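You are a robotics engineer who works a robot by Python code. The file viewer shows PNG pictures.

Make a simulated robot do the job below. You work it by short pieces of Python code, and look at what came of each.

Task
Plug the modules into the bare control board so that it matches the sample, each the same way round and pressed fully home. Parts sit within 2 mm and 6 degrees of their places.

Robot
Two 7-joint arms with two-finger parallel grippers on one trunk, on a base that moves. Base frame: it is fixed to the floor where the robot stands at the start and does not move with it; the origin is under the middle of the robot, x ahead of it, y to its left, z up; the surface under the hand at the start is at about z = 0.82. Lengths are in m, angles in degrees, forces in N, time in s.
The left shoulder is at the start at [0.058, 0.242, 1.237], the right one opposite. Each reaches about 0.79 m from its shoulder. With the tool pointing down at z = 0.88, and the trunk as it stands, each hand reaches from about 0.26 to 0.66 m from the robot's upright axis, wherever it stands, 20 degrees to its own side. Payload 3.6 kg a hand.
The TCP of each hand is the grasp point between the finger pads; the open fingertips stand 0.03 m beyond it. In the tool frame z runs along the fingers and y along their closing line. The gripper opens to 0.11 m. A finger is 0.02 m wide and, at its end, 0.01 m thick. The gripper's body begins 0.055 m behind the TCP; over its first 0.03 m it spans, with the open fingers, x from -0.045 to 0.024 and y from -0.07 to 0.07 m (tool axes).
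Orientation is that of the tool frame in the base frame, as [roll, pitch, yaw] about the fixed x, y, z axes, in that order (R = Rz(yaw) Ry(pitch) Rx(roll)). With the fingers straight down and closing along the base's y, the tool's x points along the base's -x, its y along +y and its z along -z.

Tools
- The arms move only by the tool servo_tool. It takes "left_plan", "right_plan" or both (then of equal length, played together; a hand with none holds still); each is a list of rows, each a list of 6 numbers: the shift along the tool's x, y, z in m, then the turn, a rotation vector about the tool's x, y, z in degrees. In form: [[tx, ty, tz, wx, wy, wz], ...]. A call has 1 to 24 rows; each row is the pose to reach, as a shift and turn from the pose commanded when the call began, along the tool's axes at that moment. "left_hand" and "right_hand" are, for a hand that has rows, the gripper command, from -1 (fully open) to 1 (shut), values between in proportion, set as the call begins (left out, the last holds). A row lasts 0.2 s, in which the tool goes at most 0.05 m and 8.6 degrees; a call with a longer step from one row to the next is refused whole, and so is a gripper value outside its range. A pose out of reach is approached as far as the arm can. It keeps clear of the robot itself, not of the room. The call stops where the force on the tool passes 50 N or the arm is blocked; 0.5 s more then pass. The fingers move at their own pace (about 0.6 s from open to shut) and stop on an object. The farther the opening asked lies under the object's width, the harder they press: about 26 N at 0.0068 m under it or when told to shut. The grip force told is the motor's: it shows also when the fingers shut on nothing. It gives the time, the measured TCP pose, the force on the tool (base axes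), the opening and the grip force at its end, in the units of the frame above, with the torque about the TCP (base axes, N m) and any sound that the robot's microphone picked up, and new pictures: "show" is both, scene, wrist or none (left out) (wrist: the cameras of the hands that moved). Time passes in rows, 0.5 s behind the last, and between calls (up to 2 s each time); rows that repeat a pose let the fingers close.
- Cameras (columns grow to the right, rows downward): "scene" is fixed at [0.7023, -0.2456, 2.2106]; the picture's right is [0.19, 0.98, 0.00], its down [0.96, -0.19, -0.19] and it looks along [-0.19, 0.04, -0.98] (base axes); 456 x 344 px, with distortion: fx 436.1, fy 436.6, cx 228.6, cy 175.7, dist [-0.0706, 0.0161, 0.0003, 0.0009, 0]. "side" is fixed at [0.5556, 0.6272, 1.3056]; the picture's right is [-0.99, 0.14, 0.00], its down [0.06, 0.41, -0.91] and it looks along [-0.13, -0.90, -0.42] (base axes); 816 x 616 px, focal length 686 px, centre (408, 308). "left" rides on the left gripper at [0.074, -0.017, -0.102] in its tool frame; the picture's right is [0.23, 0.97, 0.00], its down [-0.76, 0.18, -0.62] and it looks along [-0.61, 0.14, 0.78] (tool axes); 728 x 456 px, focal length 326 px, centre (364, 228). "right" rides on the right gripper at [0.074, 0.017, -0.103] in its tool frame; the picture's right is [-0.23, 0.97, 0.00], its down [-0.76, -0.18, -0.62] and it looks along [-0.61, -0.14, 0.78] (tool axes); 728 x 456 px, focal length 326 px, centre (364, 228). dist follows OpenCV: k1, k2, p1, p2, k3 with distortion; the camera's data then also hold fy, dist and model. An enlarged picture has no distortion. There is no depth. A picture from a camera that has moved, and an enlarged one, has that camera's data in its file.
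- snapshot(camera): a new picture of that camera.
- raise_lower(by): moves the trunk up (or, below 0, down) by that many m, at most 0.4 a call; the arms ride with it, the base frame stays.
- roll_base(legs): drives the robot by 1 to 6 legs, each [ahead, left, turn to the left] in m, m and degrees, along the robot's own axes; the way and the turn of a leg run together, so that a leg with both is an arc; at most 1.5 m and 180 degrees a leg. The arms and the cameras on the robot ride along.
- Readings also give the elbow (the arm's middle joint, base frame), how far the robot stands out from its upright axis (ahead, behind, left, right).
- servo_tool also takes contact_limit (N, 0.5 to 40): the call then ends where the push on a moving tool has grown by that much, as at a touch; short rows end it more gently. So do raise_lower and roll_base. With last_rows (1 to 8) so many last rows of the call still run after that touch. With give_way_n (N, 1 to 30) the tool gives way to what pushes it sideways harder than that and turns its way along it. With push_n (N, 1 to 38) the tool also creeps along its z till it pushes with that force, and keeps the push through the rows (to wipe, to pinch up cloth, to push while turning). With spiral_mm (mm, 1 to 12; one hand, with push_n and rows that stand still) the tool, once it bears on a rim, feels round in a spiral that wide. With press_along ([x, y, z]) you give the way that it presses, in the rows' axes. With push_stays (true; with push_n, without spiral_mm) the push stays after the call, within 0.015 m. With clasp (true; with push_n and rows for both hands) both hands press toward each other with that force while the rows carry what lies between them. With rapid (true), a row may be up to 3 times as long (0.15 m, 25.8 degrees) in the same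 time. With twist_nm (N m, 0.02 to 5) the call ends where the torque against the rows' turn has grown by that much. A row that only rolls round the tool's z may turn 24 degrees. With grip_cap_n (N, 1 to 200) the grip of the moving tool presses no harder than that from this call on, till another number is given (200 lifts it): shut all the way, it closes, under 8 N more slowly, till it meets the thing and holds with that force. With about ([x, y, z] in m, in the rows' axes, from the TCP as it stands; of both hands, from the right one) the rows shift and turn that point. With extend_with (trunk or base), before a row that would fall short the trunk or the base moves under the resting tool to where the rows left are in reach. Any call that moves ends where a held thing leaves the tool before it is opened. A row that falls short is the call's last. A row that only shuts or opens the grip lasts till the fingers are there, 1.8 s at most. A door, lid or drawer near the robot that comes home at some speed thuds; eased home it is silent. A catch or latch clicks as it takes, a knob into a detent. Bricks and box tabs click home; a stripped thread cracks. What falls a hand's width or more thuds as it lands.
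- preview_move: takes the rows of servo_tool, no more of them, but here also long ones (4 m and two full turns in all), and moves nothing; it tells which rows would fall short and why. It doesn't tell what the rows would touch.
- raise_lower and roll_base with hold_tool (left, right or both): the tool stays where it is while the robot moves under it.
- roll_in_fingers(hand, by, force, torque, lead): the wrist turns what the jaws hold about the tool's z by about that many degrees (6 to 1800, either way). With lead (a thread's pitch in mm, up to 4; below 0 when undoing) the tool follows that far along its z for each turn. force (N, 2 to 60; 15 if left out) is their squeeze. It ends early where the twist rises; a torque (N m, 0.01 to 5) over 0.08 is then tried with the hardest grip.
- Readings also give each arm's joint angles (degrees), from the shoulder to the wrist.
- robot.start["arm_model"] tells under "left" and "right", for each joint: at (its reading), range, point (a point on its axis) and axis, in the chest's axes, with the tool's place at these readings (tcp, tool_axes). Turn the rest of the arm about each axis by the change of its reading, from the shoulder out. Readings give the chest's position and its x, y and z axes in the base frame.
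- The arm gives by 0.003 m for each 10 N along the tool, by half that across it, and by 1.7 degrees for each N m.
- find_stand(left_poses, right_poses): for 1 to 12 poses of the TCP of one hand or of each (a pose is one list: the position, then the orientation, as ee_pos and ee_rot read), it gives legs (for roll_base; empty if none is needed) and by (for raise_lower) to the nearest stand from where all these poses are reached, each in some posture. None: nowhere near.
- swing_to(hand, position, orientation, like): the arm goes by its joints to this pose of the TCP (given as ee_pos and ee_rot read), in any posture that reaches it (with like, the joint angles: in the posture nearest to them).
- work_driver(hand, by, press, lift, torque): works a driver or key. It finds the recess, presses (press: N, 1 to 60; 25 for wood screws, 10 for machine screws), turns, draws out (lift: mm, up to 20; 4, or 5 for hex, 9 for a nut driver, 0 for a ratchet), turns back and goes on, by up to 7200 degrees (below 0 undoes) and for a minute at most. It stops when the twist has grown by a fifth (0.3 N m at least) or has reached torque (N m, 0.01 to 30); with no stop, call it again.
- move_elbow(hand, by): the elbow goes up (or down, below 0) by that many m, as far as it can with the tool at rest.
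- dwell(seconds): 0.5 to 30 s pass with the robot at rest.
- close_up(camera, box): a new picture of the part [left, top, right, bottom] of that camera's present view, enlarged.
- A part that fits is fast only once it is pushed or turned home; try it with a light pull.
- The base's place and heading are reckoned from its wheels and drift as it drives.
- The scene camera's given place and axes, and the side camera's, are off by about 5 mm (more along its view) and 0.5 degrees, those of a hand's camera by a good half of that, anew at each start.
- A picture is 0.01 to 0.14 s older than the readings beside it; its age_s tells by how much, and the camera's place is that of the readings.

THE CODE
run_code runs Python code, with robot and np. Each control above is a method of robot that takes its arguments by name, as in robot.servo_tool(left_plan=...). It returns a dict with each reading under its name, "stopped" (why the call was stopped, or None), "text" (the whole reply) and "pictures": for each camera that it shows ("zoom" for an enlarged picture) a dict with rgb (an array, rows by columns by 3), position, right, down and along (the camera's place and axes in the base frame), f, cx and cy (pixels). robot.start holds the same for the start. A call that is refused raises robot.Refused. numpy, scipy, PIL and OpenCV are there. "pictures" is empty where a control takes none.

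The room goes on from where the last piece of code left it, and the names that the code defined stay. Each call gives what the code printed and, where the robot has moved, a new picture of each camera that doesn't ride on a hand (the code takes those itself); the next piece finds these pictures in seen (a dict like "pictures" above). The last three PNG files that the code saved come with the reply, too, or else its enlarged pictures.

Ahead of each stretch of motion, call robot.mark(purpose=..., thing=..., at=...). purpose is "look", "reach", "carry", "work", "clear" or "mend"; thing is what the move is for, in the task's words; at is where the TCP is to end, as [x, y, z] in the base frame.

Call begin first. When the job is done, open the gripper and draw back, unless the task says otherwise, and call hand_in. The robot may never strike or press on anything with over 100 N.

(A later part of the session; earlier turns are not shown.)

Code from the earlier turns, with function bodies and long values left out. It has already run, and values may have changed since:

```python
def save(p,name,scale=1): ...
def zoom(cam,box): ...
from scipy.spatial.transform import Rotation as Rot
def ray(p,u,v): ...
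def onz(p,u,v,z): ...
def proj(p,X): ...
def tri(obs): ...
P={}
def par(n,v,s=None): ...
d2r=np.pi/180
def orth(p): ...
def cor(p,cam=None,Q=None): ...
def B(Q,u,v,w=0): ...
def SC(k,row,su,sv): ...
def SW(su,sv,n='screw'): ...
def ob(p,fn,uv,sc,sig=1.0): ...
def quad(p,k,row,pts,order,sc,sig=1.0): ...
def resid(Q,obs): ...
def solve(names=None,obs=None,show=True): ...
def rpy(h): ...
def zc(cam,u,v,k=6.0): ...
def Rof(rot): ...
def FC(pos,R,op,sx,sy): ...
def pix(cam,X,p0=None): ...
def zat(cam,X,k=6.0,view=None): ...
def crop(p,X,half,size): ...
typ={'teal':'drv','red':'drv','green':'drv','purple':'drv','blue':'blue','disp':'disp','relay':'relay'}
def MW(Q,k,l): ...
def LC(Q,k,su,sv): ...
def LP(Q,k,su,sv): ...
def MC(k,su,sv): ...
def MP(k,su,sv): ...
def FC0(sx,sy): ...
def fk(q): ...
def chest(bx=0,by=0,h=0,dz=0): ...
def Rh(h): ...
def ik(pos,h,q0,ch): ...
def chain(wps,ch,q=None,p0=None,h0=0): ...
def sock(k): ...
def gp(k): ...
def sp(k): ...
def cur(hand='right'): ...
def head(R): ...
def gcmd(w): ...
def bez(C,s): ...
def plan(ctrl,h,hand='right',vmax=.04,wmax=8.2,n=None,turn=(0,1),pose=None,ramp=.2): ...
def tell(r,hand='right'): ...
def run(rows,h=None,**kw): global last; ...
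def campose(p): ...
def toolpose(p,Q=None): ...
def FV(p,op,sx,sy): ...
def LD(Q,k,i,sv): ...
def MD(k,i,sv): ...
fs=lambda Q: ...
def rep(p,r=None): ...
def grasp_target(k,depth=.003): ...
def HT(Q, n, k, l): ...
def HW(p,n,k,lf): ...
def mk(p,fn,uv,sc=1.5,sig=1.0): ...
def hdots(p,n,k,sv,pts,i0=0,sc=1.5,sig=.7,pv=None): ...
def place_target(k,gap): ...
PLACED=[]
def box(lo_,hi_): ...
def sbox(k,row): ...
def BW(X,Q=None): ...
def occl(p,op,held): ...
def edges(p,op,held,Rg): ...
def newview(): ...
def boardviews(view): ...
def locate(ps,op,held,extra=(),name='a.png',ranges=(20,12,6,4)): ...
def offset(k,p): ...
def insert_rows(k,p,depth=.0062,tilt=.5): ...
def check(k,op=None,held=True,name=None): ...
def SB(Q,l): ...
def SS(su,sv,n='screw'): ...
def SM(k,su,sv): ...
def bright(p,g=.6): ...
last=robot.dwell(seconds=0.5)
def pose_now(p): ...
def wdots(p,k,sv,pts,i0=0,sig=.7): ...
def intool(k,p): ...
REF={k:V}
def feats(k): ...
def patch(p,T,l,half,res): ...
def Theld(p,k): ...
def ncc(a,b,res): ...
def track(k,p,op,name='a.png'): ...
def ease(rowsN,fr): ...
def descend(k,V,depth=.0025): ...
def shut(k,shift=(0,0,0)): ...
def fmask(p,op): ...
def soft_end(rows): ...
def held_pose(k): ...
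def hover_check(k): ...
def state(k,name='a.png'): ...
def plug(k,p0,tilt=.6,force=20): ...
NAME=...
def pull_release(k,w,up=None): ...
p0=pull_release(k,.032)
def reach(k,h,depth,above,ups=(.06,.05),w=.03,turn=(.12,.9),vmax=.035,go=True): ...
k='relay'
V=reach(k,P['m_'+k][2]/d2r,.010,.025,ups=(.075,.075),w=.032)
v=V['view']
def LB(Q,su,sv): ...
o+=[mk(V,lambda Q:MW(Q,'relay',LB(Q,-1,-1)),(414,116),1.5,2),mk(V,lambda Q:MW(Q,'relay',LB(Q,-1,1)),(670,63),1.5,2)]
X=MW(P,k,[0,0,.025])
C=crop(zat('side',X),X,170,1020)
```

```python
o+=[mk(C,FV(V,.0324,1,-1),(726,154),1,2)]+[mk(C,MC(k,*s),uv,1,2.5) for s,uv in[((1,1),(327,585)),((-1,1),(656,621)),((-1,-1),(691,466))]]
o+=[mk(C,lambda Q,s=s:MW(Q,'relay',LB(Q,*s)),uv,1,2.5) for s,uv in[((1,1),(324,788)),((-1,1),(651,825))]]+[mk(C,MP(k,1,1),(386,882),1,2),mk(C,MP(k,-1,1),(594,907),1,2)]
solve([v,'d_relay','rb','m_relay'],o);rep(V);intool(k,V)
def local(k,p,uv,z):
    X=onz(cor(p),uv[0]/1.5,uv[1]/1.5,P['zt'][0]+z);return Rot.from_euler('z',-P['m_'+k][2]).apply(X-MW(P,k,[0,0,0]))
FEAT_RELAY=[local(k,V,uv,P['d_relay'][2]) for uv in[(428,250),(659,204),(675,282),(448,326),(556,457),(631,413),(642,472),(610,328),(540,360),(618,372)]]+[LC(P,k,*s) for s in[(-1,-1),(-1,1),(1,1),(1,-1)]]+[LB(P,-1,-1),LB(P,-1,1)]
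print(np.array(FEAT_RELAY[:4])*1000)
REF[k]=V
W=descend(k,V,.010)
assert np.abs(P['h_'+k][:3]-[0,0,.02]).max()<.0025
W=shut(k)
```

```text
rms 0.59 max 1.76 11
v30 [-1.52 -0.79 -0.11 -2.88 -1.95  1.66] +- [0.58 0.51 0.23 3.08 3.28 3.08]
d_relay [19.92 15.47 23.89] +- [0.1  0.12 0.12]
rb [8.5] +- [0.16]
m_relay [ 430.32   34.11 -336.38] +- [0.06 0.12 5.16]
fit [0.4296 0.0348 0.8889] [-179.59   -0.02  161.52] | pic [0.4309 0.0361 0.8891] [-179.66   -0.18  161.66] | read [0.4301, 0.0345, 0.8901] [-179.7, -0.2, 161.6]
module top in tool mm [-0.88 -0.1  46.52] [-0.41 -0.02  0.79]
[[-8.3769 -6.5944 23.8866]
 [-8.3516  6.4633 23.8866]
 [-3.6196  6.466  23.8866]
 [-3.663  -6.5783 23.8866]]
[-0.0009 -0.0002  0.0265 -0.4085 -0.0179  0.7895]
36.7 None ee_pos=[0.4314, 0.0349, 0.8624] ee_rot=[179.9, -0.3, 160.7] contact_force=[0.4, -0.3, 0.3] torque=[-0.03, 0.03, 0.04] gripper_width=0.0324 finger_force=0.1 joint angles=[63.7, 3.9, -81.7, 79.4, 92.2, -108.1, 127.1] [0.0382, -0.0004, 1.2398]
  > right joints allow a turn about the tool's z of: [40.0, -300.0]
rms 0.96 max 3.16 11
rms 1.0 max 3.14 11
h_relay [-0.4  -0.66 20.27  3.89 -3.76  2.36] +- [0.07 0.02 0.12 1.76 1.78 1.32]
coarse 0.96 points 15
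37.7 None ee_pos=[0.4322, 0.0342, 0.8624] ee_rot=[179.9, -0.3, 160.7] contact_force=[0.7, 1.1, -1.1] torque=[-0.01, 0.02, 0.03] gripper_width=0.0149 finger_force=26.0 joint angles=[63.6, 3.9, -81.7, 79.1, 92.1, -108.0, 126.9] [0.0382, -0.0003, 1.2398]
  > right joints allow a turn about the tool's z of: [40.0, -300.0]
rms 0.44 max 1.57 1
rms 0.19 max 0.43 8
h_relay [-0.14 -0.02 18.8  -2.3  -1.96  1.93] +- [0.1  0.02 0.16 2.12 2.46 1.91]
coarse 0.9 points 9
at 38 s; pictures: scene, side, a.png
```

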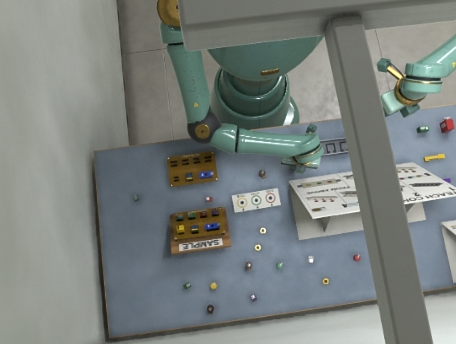

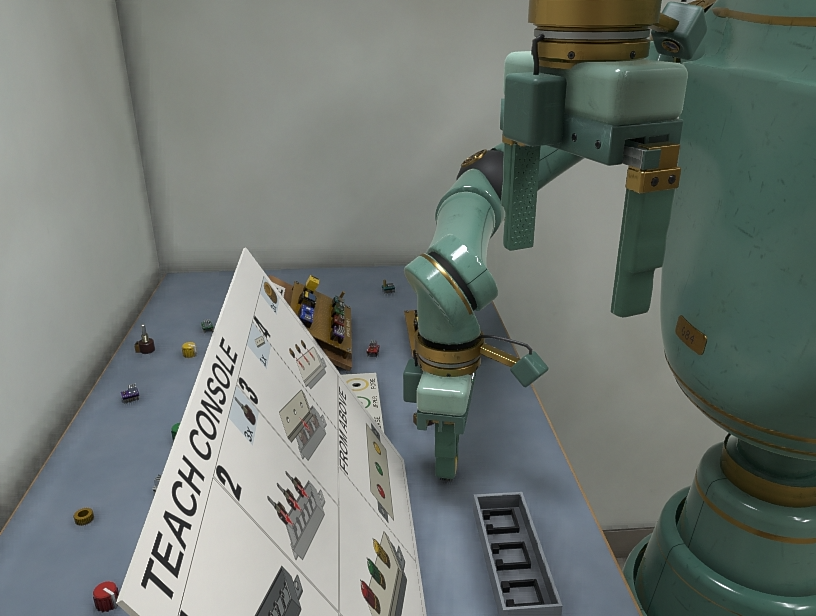

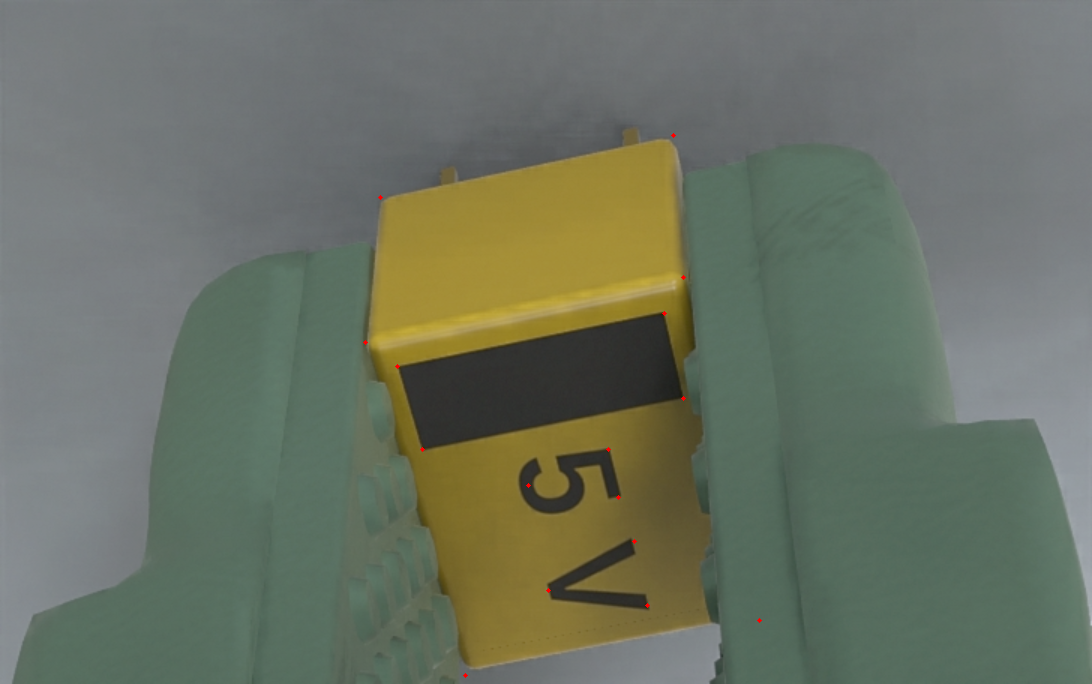

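```python
def carry(k,ups=(.075,.055),turn=(.1,.88),vmax=.035,go=True,gap=.005):
    g,h=place_target(k,gap);t,R=held_pose(k)
    rows=soft_end(plan([t+[0,0,ups[0]],g+[0,0,ups[1]],g],h,pose=(t,R),vmax=vmax,turn=turn));print(plan.pts)
    pv=robot.preview_move(right_plan=rows)['text'];print(pv)
    if not go or not pv.startswith('every row'): return None
    robot.mark(purpose='carry',thing=NAME[k],at=[float(v) for v in g-[0,0,.011]])
    run(rows,h);return state(k)[0]
p0=carry(k,(.11,.06))
print([proj(cor(crop(zat('side',sock(k)),sock(k),100,800)),HW(p0,'h_'+k,k,f)(P)) for f in[lambda Q:LP(Q,k,1,1),lambda Q:LP(Q,k,1,-1),lambda Q:LC(Q,k,1,1)]])
```

```text
[[  0.4302   0.0339   0.8663 -19.1269]
 [  0.43     0.0307   0.8791 -19.1269]
 [  0.4292   0.0203   0.8944 -17.2383]
 [  0.4281   0.0056   0.9062 -10.0438]
 [  0.4264  -0.0154   0.9169  -2.1851]
 [  0.4245  -0.0407   0.9253   5.6735]
 [  0.4223  -0.0693   0.9315  13.5321]
 [  0.4199  -0.1004   0.9358  21.3907]
 [  0.4174  -0.133    0.9381  29.2493]
 [  0.4148  -0.1663   0.9386  37.1079]
 [  0.4122  -0.1994   0.9375  44.9665]
 [  0.4098  -0.2314   0.9348  52.8252]
 [  0.4074  -0.2614   0.9306  60.6838]
 [  0.4054  -0.2885   0.9251  68.5424]
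 [  0.4036  -0.3117   0.9184  76.401 ]
 [  0.4022  -0.3289   0.9112  83.5955]
 [  0.4012  -0.342    0.9028  86.7665]
 [  0.4006  -0.3497   0.8923  86.7665]
 [  0.4006  -0.3504   0.8879  86.7665]]
every row is in reach
42.1 None ee_pos=[0.3985, -0.3503, 0.8886] ee_rot=[-179.8, 0.1, -94.0] contact_force=[0.3, -0.3, -0.2] torque=[-0.01, -0.01, 0.0] gripper_width=0.0149 finger_force=26.0 joint angles=[42.5, 64.7, -54.5, 110.5, 96.8, -100.5, -14.8] [0.0382, -0.0006, 1.2396]
  > right joints allow a turn about the tool's z of: [180.0, -150.0]
rms 0.48 max 1.12 8
rms 0.52 max 1.27 9
h_relay [-0.12 -0.   18.67 -3.08 -0.03  2.36] +- [0.09 0.02 0.16 2.18 2.36 1.84]
coarse 0.87 points 10
edges 313 median 0.11 bias 0.04 view [-2.46 -1.11 -0.33 -1.94  1.04  1.92]
fit [ 0.3988 -0.3502  0.8874] [-179.99    0.27  -93.79] | pic [ 0.3968 -0.3487  0.8877] [-179.9     0.14  -93.74] | read [0.3985, -0.3503, 0.8886] [-179.8, 0.1, -94.0]
pin tips from socket mouth (along, across, up) mm [0.17 1.85 4.64] turn [ 0.16 -0.28 -0.58]
[array([[513.1679, 374.0664]]), array([[360.3337, 379.4639]]), array([[560.2656,  64.2046]])]
at 42 s; pictures: scene, side, a.png, c.png
```

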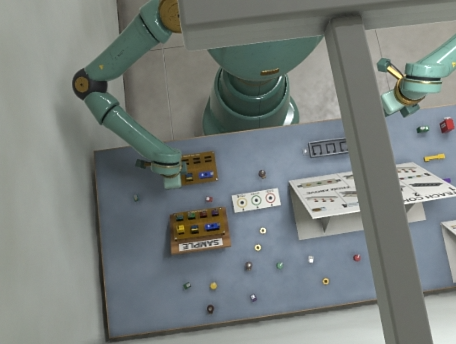

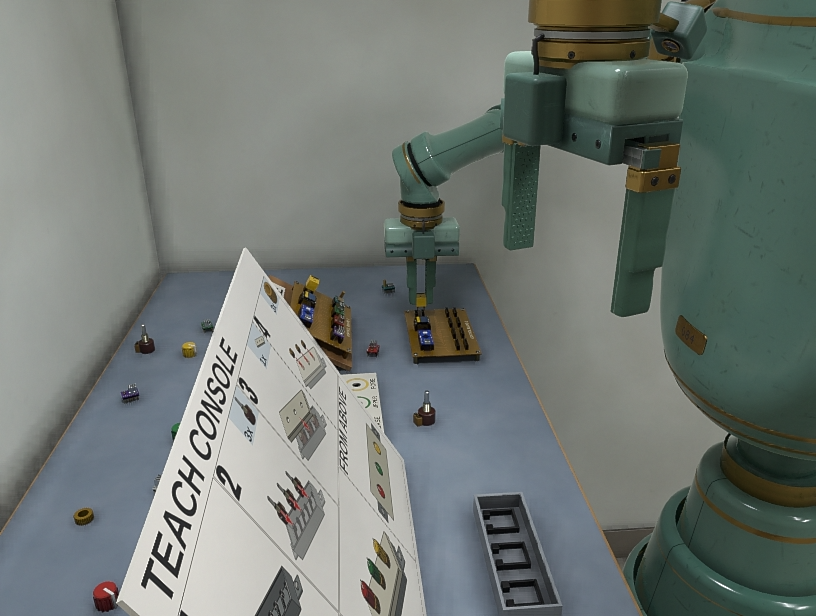

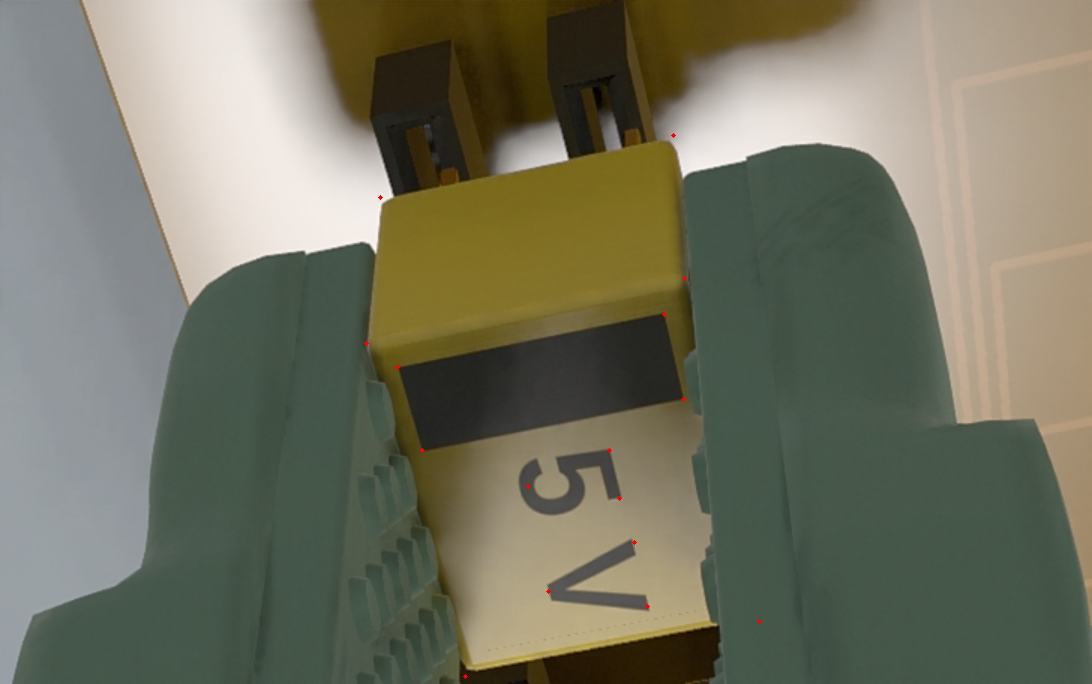

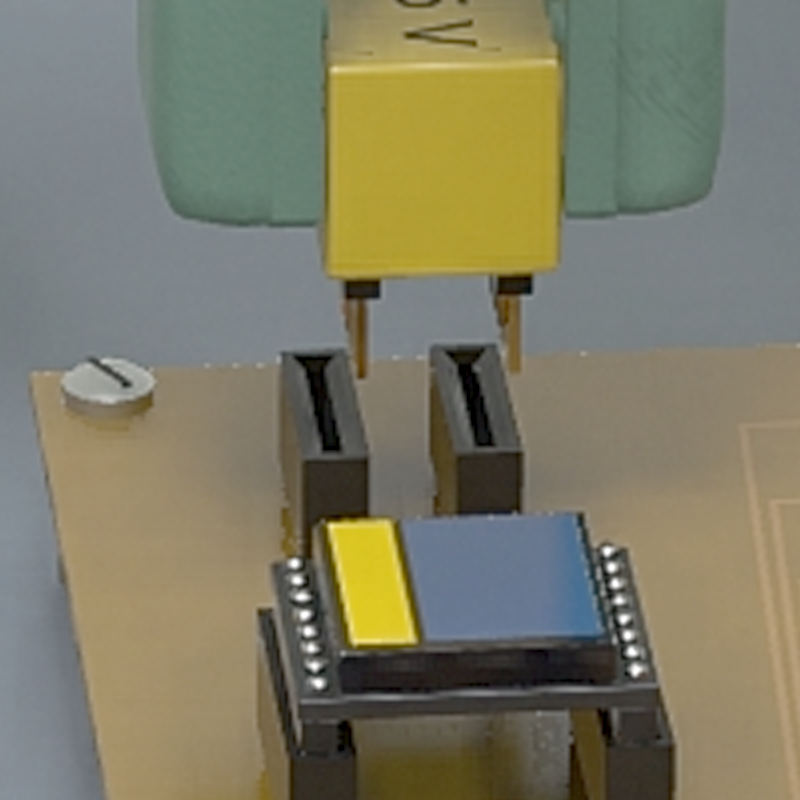

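```python
def align(k,p0,gap=.0018,gain=.85,tilt=.6):
    e,w,A=offset(k,p0);wv=-A@(w*[tilt,tilt,1]);d=np.array([-e[0]*gain,-e[1]*gain,gap-e[2]])
    rows=[[float(x) for x in np.r_[A@(d*[a,a,b]),wv*a]] for a,b in[(.6,.45),(.95,.85),(1,1)]]
    run(rows,about=[float(x) for x in HT(P,'h_'+k,k,[0,0,0])]);return state(k)
def insert_rows(k,p,depth=.0062,tilt=.5):
    e,w,A=offset(k,p);wv=-A@(w*[tilt,tilt,1]);rows=[]
    zs_=np.r_[np.arange(e[2]-.001,-depth,-.0015),-depth]
    for z in zs_: rows.append([float(x) for x in np.r_[A@[-e[0]*.85,-e[1]*.85,z-e[2]],wv]])
    return rows,[float(x) for x in HT(P,'h_'+k,k,[0,0,0])]
p0,e=align(k,p0)
if np.abs(e[:2]).max()<.001: p0=plug(k,p0)
```

```text
pin tips from socket mouth (along, across, up) mm [0.17 1.85 4.64] turn [ 0.16 -0.28 -0.58]
43.0 None ee_pos=[0.4006, -0.3502, 0.887] ee_rot=[-179.4, 0.0, -92.9] contact_force=[-1.2, 0.1, 0.0] torque=[0.02, 0.02, 0.01] gripper_width=0.0149 finger_force=25.7 joint angles=[42.2, 64.5, -54.4, 110.3, 96.0, -100.0, -16.1] [0.0382, -0.0006, 1.2396]
  > right joints allow a turn about the tool's z of: [180.0, -150.0]
rms 0.39 max 0.93 1
rms 0.38 max 0.83 1
h_relay [-0.25 -0.03 18.88  0.04 -4.49  3.29] +- [0.11 0.02 0.19 2.58 2.75 2.1 ]
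coarse 0.88 points 9
edges 311 median 0.12 bias 0.04 view [-0.63 -1.38 -0.85 -2.9   0.16  0.48]
fit [ 0.4001 -0.3502  0.8858] [-179.55    0.21  -92.82] | pic [ 0.3999 -0.3488  0.8858] [-179.57    0.04  -92.81] | read [0.4006, -0.3502, 0.887] [-179.4, 0.0, -92.9]
pin tips from socket mouth (along, across, up) mm [0.47 0.09 2.82] turn [-0.45 -0.47  0.33]
pin tips from socket mouth (along, across, up) mm [0.47 0.09 2.82] turn [-0.45 -0.47  0.33]
44.7 stopped in row 6 (right hand): the force on the tool changed by as much as was asked; the commanded pose now lies on the row's line, as far along as the tool got ee_pos=[0.4006, -0.3501, 0.8815] ee_rot=[179.8, -0.4, -93.5] contact_force=[-0.4, 0.4, -0.3] torque=[0.02, 0.03, 0.0] gripper_width=0.0149 finger_force=26.2 joint angles=[42.4, 63.7, -54.9, 109.2, 95.9, -100.6, -15.6] [0.038, -0.0005, 1.2396]
  > right joints allow a turn about the tool's z of: [180.0, -150.0]
  > stopped in row 6 (right hand): the force on the tool changed by as much as was asked; the commanded pose now lies on the row's line, as far along as the tool got
rms 1.69 max 6.6 9
rms 1.81 max 6.85 8
h_relay [ 0.09  0.04 18.34 -7.91 -3.19  1.27] +- [0.11 0.02 0.18 3.19 2.75 1.98]
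coarse 0.88 points 9
edges 282 median 0.12 bias 0.01 view [-1.07 -1.99 -0.65 -2.25  0.31  2.2 ]
fit [ 0.4008 -0.3501  0.8809] [179.83  -0.27 -93.29] | pic [ 0.4003 -0.3481  0.8814] [179.89  -0.41 -93.21] | read [0.4006, -0.3501, 0.8815] [179.8, -0.4, -93.5]
pin tips from socket mouth (along, across, up) mm [-0.05  0.14 -1.57] turn [ 0.62  0.09 -0.02]
45.9 None ee_pos=[0.4001, -0.3507, 0.8781] ee_rot=[-179.8, -0.5, -93.6] contact_force=[-1.6, -0.4, 19.5] torque=[-0.03, 0.1, -0.02] gripper_width=0.0149 finger_force=25.8 joint angles=[41.8, 63.3, -54.9, 108.6, 94.6, -99.7, -16.1] [0.0366, 0.0016, 1.2404]
  > right joints allow a turn about the tool's z of: [190.0, -150.0]
  > heard: snap
rms 1.5 max 5.3 8
rms 1.44 max 5.04 8
h_relay [ 0.03  0.03 18.42 -1.84 -2.53  1.4 ] +- [0.1  0.02 0.17 3.22 2.73 1.97]
coarse 0.88 points 9
edges 258 median 0.1 bias 0.0 view [-0.52 -2.14 -0.57 -1.44 -0.32  2.06]
fit [ 0.4005 -0.3501  0.8763] [-179.82   -0.42  -93.37] | pic [ 0.4005 -0.3481  0.8771] [-179.78   -0.51  -93.27] | read [0.4001, -0.3507, 0.8781] [-179.8, -0.5, -93.6]
pin tips from socket mouth (along, across, up) mm [-0.19 -0.02 -6.19] turn [-0.07  0.28 -0.11]
at 46 s; pictures: scene, side, a.png, c.png
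```

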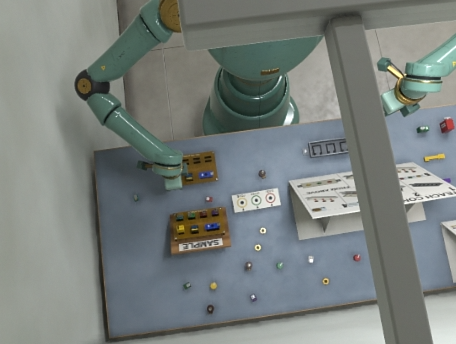

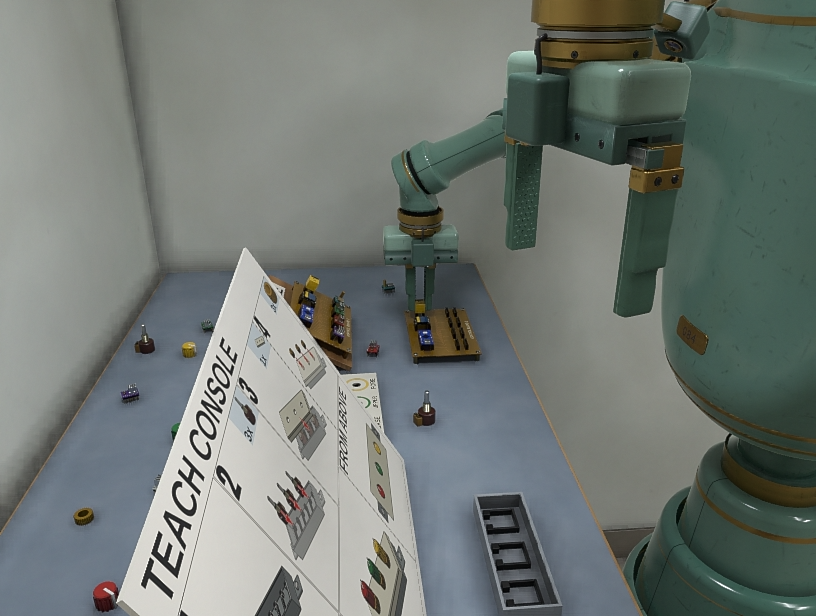

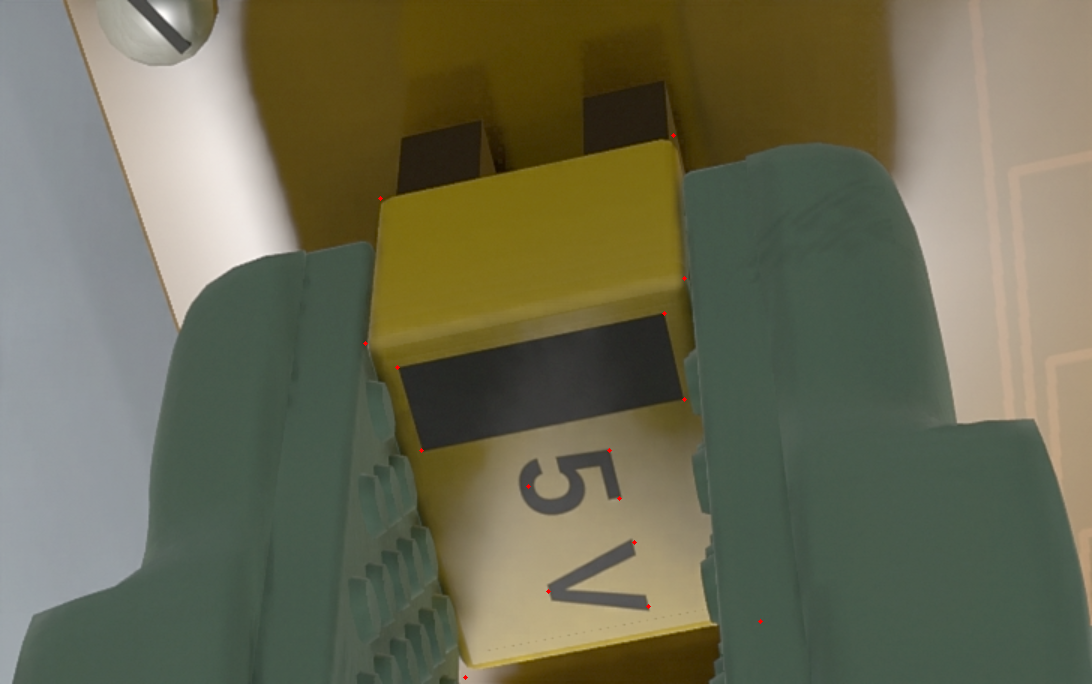

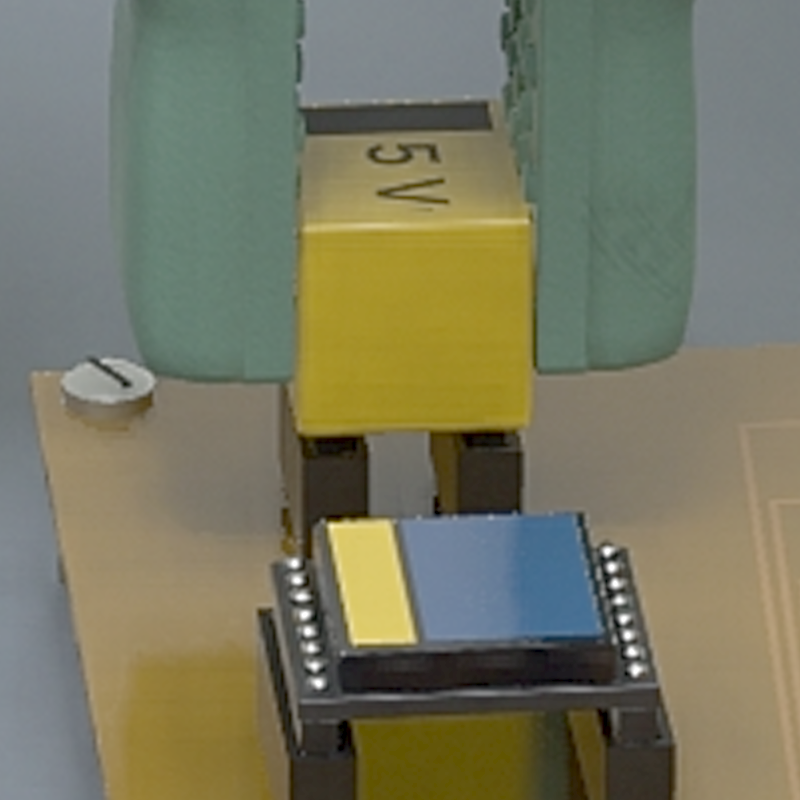

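```python
p0=pull_release(k,.028,up=last['right_contact_force'][2]/2500+.001)
if k in PLACED:
    k='teal';V=reach(k,P['m_'+k][2]/d2r,.002,.022,ups=(.06,.04),w=.028,turn=(.2,.9))
```

```text
46.8 None ee_pos=[0.4002, -0.3507, 0.8781] ee_rot=[-179.9, -0.4, -93.5] contact_force=[2.1, 0.2, -2.8] torque=[-0.01, -0.08, -0.01] gripper_width=0.0149 finger_force=25.9 joint angles=[41.8, 63.6, -55.0, 109.0, 94.9, -99.8, -15.9] [0.0392, -0.0005, 1.2391]
  > right joints allow a turn about the tool's z of: [180.0, -150.0]
rms 1.18 max 4.08 9
rms 1.27 max 4.47 9
h_relay [ 0.03  0.01 18.42 -0.6  -1.38  2.77] +- [0.1  0.02 0.17 3.06 2.58 1.89]
coarse 0.88 points 10
edges 264 median 0.11 bias 0.01 view [-0.61 -2.03  0.79 -1.81  1.16  0.05]
fit [ 0.4006 -0.3501  0.8763] [-180.     -0.3   -93.33] | pic [ 0.4004 -0.3491  0.8781] [-179.97   -0.41  -93.37] | read [0.4002, -0.3507, 0.8781] [-179.9, -0.4, -93.5]
pin tips from socket mouth (along, across, up) mm [-0.1  -0.03 -6.2 ] turn [ 0.03  0.22 -0.14]
47.6 None ee_pos=[0.3996, -0.3507, 0.8786] ee_rot=[-179.9, -0.4, -93.5] contact_force=[-1.3, -0.9, 0.1] torque=[0.03, 0.05, -0.02] gripper_width=0.0285 finger_force=0.1 joint angles=[41.8, 63.6, -55.0, 109.1, 95.0, -99.8, -15.9] [0.0388, -0.0005, 1.2392]
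  > right joints allow a turn about the tool's z of: [180.0, -150.0]
rms 0.72 max 1.66 10
rms 0.68 max 1.54 6
h_relay [-0.32 -0.79 19.45  9.48 -5.86  5.72] +- [0.08 0.02 0.13 2.29 2.13 1.4 ]
coarse 0.92 points 13
edges 208 median 0.1 bias 0.01 view [ 0.76 -1.23 -0.07 -1.92  0.23  1.52]
fit [ 0.3999 -0.3501  0.8769] [179.97  -0.28 -93.33] | pic [ 0.4009 -0.3495  0.8775] [-180.     -0.41  -93.27] | read [0.3996, -0.3507, 0.8786] [-179.9, -0.4, -93.5]
pin tips from socket mouth (along, across, up) mm [ 0.33 -0.29 -6.66] turn [-0.51 -0.05 -0.32]
[[  0.3999  -0.3504   0.8816  86.6666]
 [  0.4012  -0.3553   0.8948  86.6666]
 [  0.4041  -0.3668   0.9054  89.1077]
 [  0.406   -0.3746   0.9093  96.7047]
 [  0.4084  -0.3838   0.9123 104.7037]
 [  0.4109  -0.3939   0.9143 112.7027]
 [  0.4136  -0.4046   0.9153 120.7016]
 [  0.4164  -0.4157   0.9153 128.7006]
 [  0.4192  -0.4268   0.9145 136.6996]
 [  0.422   -0.4378   0.9129 144.6986]
 [  0.4247  -0.4484   0.9105 152.6976]
 [  0.4271  -0.4583   0.9074 160.6966]
 [  0.4294  -0.4672   0.9036 168.6955]
 [  0.4314  -0.475    0.8992 176.6945]
 [  0.4329  -0.4811   0.8945 184.2916]
 [  0.4338  -0.4846   0.8908 189.8468]
 [  0.4348  -0.4886   0.8831 191.4335]
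 [  0.435   -0.4893   0.8784 191.4335]]
every row is in reach
51.7 None ee_pos=[0.4347, -0.4891, 0.8797] ee_rot=[-179.9, 0.0, 11.3] contact_force=[0.5, 0.0, -0.1] torque=[0.0, 0.01, -0.02] gripper_width=0.0285 finger_force=0.1 joint angles=[38.4, 66.2, -43.1, 85.2, 99.9, -96.5, -150.5] [0.0388, -0.0005, 1.2392]
  > right joints allow a turn about the tool's z of: [320.0, -20.0]
at 52 s; pictures: scene, side, c.png, a.png
```

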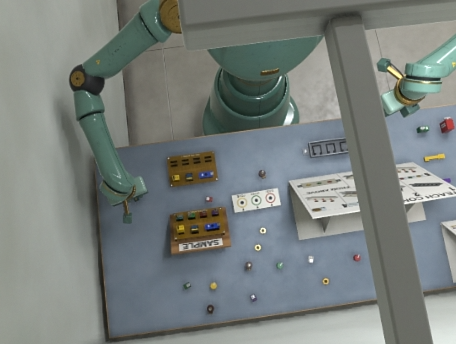

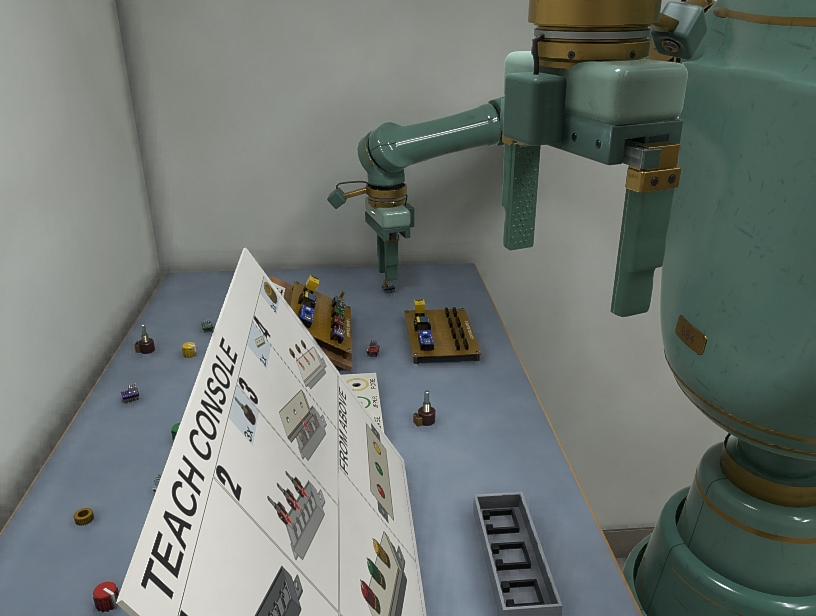

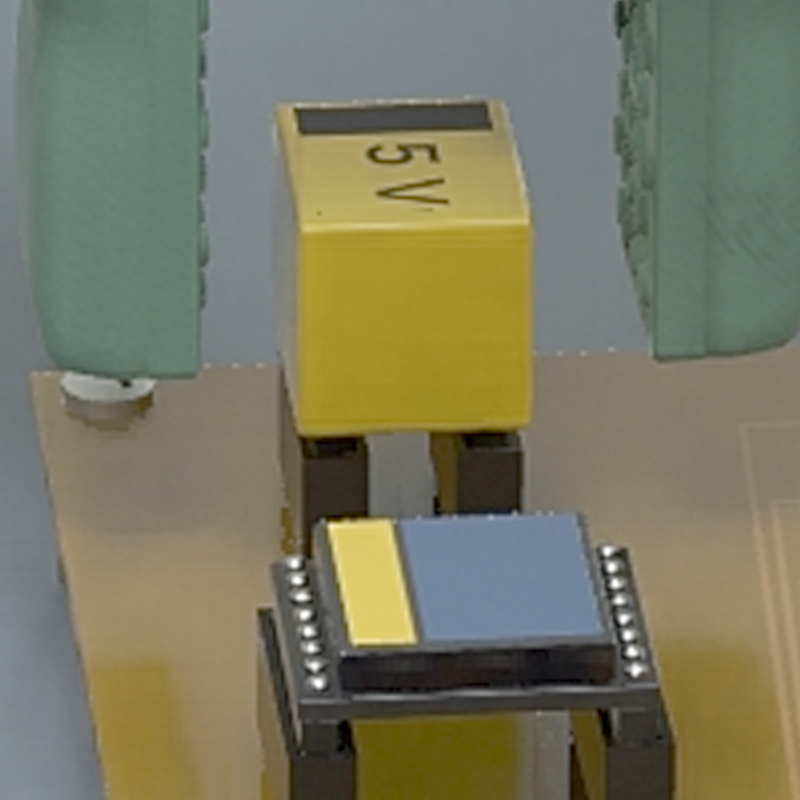

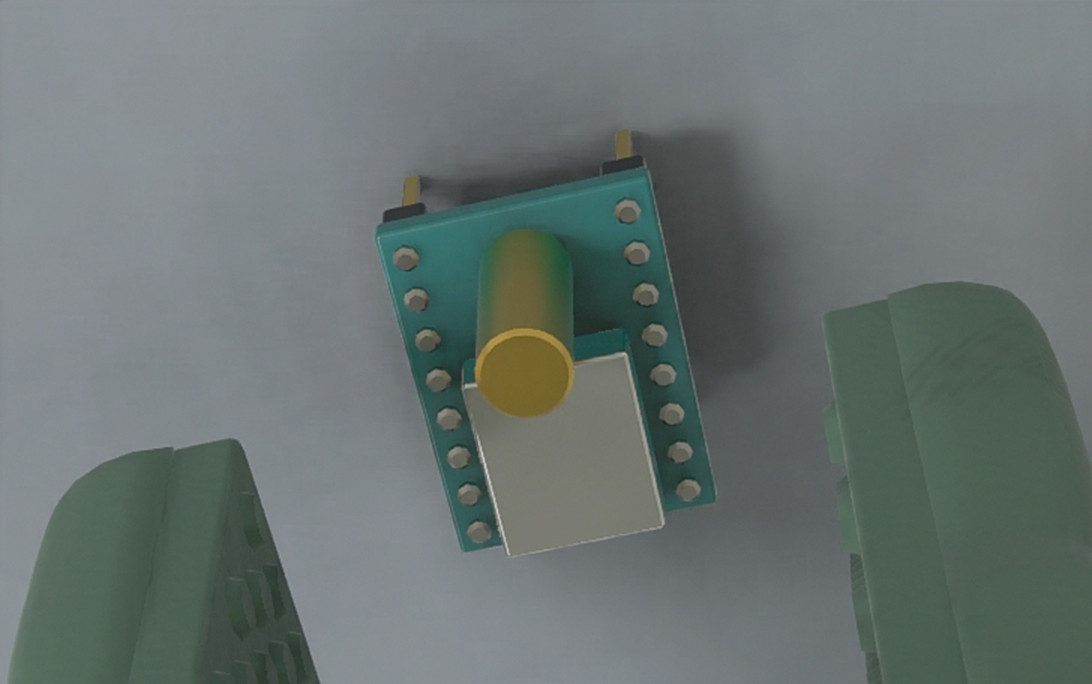

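```python
par('d_drv',[.0206,.0157,.0099],[.0003,.0003,.00012])
def fit_hover(k,V,L,R_,cs,pins):
    o=wdots(V,k,-1,L)+wdots(V,k,1,R_)+[mk(V,MC(k,*s),uv) for s,uv in zip([(-1,-1),(-1,1),(1,1),(1,-1)],cs) if uv]+[mk(V,MP(k,-1,s),uv,1.5,2) for s,uv in zip((-1,1),pins)]
    par('m_'+k,P['m_'+k],[.0004,.0004,1*d2r]);solve([V['view'],'d_drv','m_'+k],o);rep(V);intool(k,V);REF[k]=V
fit_hover(k,V,[(405,260),(416,301),(427,342),(438,381),(449,420),(459,458),(469,496),(479,533)],[(628,212),(637,254),(646,296),(655,336),(663,376),(672,415),(680,454),(688,491)],[(374,237),(650,177),(717,502),(461,553)],[(413,180),(623,133)])
W=descend(k,V,.0018)
```

```text
rms 0.36 max 1.04 21
v39 [-0.3  -1.28  1.66 -0.42  0.33  0.19] +- [0.61 0.59 0.39 2.92 3.03 3.26]
d_drv [20.63 15.71  9.97] +- [0.1  0.09 0.12]
m_teal [ 434.97 -489.31 3336.56] +- [0.39 0.39 3.81]
fit [ 0.4353 -0.4902  0.8782] [-179.94    0.08   11.5 ] | pic [ 0.4354 -0.4905  0.8803] [-179.92    0.06   11.5 ] | read [0.4347, -0.4891, 0.8797] [-179.9, 0.0, 11.3]
module top in tool mm [-0.07 -0.9  49.76] [-0.06  0.09  0.33]
[-0.0001 -0.0009  0.0216 -0.0611  0.0851  0.3311]
53.0 None ee_pos=[0.435, -0.4892, 0.8581] ee_rot=[180.0, 0.0, 11.3] contact_force=[-0.4, 0.5, 0.3] torque=[-0.02, 0.01, 0.01] gripper_width=0.0285 finger_force=0.0 joint angles=[37.0, 64.3, -43.4, 82.8, 97.2, -93.6, -152.5] [0.0389, -0.0005, 1.2392]
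  > right joints allow a turn about the tool's z of: [320.0, -20.0]
rms 0.69 max 2.88 17
rms 0.68 max 2.78 17
h_teal [-0.12 -0.39 27.92 -2.4  -1.98  3.76] +- [0.06 0.01 0.1  1.96 1.99 0.95]
coarse 0.61 points 22
at 53 s; pictures: scene, side, a.png
```

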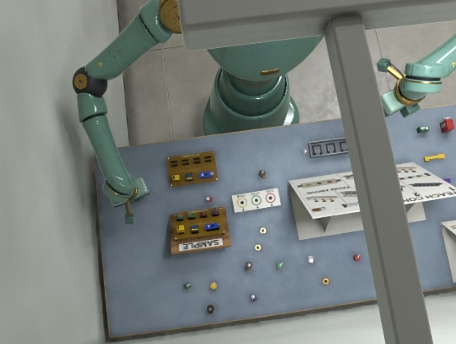

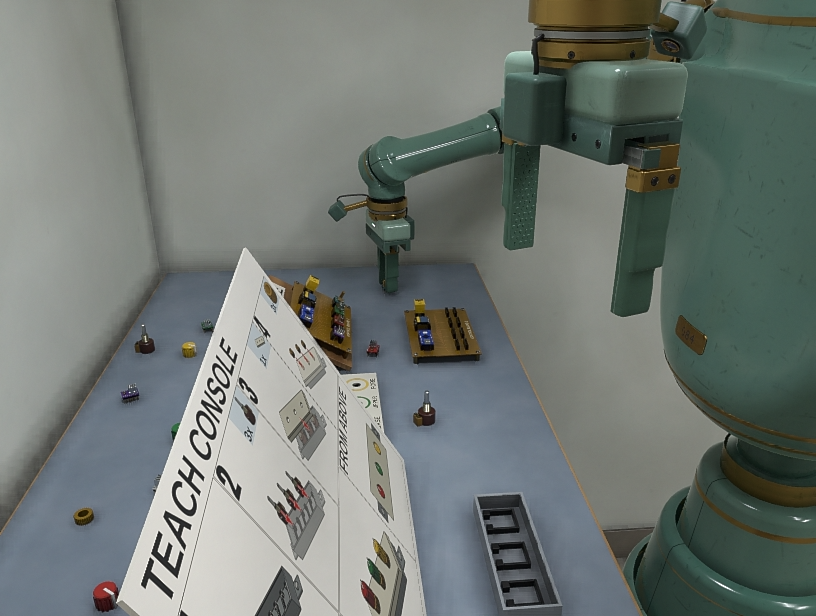

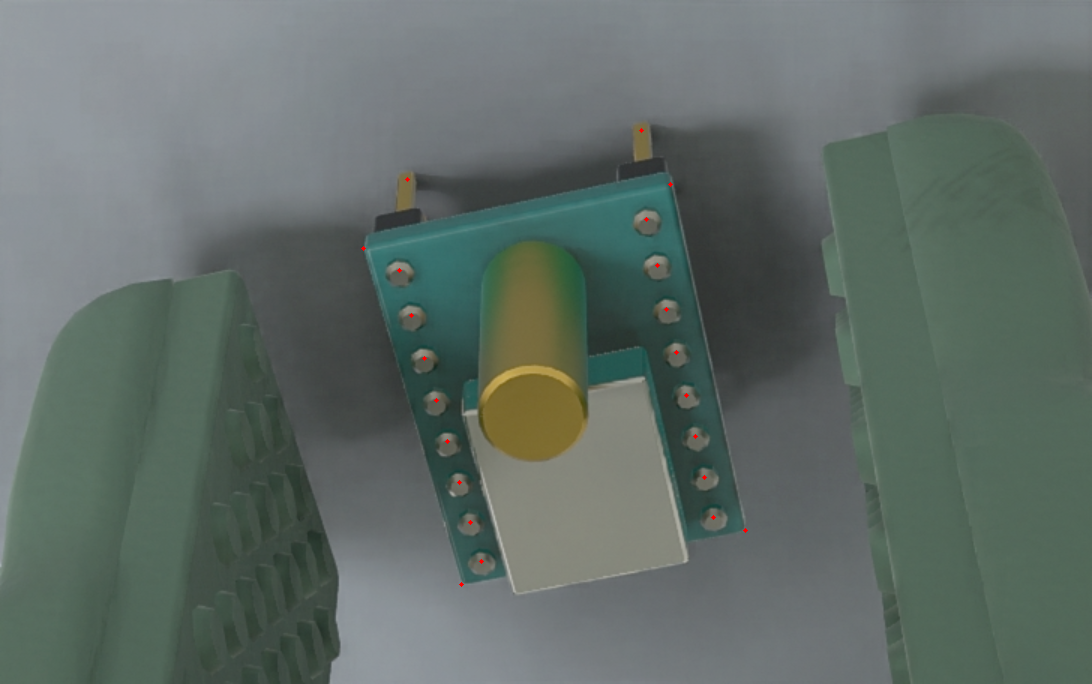

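```python
W=shut(k);c=P['h_'+k]
if .0255<c[2]<.0283 and np.abs(c[3:]).max()<.06: p0=carry(k,(.07,.045),turn=(.12,.88))
```

```text
53.7 None ee_pos=[0.4346, -0.4891, 0.8582] ee_rot=[-179.9, 0.0, 11.3] contact_force=[0.3, 0.1, 0.3] torque=[-0.05, -0.03, 0.01] gripper_width=0.0149 finger_force=25.6 joint angles=[36.9, 64.3, -43.4, 82.9, 97.2, -93.6, -152.5] [0.0388, -0.0005, 1.2392]
  > right joints allow a turn about the tool's z of: [320.0, -20.0]
rms 2.1 max 9.2 11
rms 2.04 max 8.89 11
h_teal [ 0.48  0.18 26.87 24.81 20.16 -8.97] +- [0.09 0.03 0.17 2.74 2.93 1.49]
coarse 0.49 points 13
[[  0.4344  -0.4891   0.8607 191.3473]
 [  0.4323  -0.4857   0.8742 191.3473]
 [  0.4292  -0.4805   0.8833 186.9206]
 [  0.4251  -0.4738   0.8908 179.3701]
 [  0.4199  -0.4651   0.8975 171.4202]
 [  0.4138  -0.455    0.9029 163.4702]
 [  0.4072  -0.444    0.9071 155.5203]
 [  0.4001  -0.4323   0.9102 147.5703]
 [  0.3928  -0.4203   0.912  139.6204]
 [  0.3855  -0.4082   0.9128 131.6704]
 [  0.3784  -0.3964   0.9124 123.7204]
 [  0.3716  -0.3852   0.9109 115.7705]
 [  0.3654  -0.3749   0.9084 107.8205]
 [  0.36    -0.3659   0.9048  99.8706]
 [  0.3556  -0.3587   0.9004  92.3201]
 [  0.3531  -0.3546   0.8967  86.7988]
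 [  0.3498  -0.3491   0.8867  86.1418]
 [  0.3495  -0.3485   0.8821  86.1418]]
every row is in reach
58.0 None ee_pos=[0.3503, -0.3469, 0.8834] ee_rot=[-179.8, -0.2, -93.9] contact_force=[-0.5, -0.4, -0.2] torque=[0.01, 0.02, -0.03] gripper_width=0.0149 finger_force=25.9 joint angles=[35.4, 70.7, -53.5, 120.0, 92.6, -95.8, -11.5] [0.0388, -0.0005, 1.2393]
  > right joints allow a turn about the tool's z of: [180.0, -160.0]
rms 1.44 max 5.05 4
rms 1.48 max 5.1 4
h_teal [ 0.04  0.05 27.66 29.97  7.4  -6.61] +- [0.1  0.03 0.19 3.47 3.08 2.41]
coarse 0.39 points 10
edges 92 median 0.19 bias 0.18 view [-0.07 -2.31  0.17 -1.4   0.86  3.09]
fit [ 0.3508 -0.3476  0.882 ] [179.96  -0.12 -93.97] | pic [ 0.3513 -0.3461  0.8834] [-179.91   -0.23  -93.86] | read [0.3503, -0.3469, 0.8834] [-179.8, -0.2, -93.9]
pin tips from socket mouth (along, across, up) mm [ 1.49 -1.37  4.11] turn [-1.67  0.55 -0.24]
at 58 s; pictures: scene, side, a.png, c.png
```

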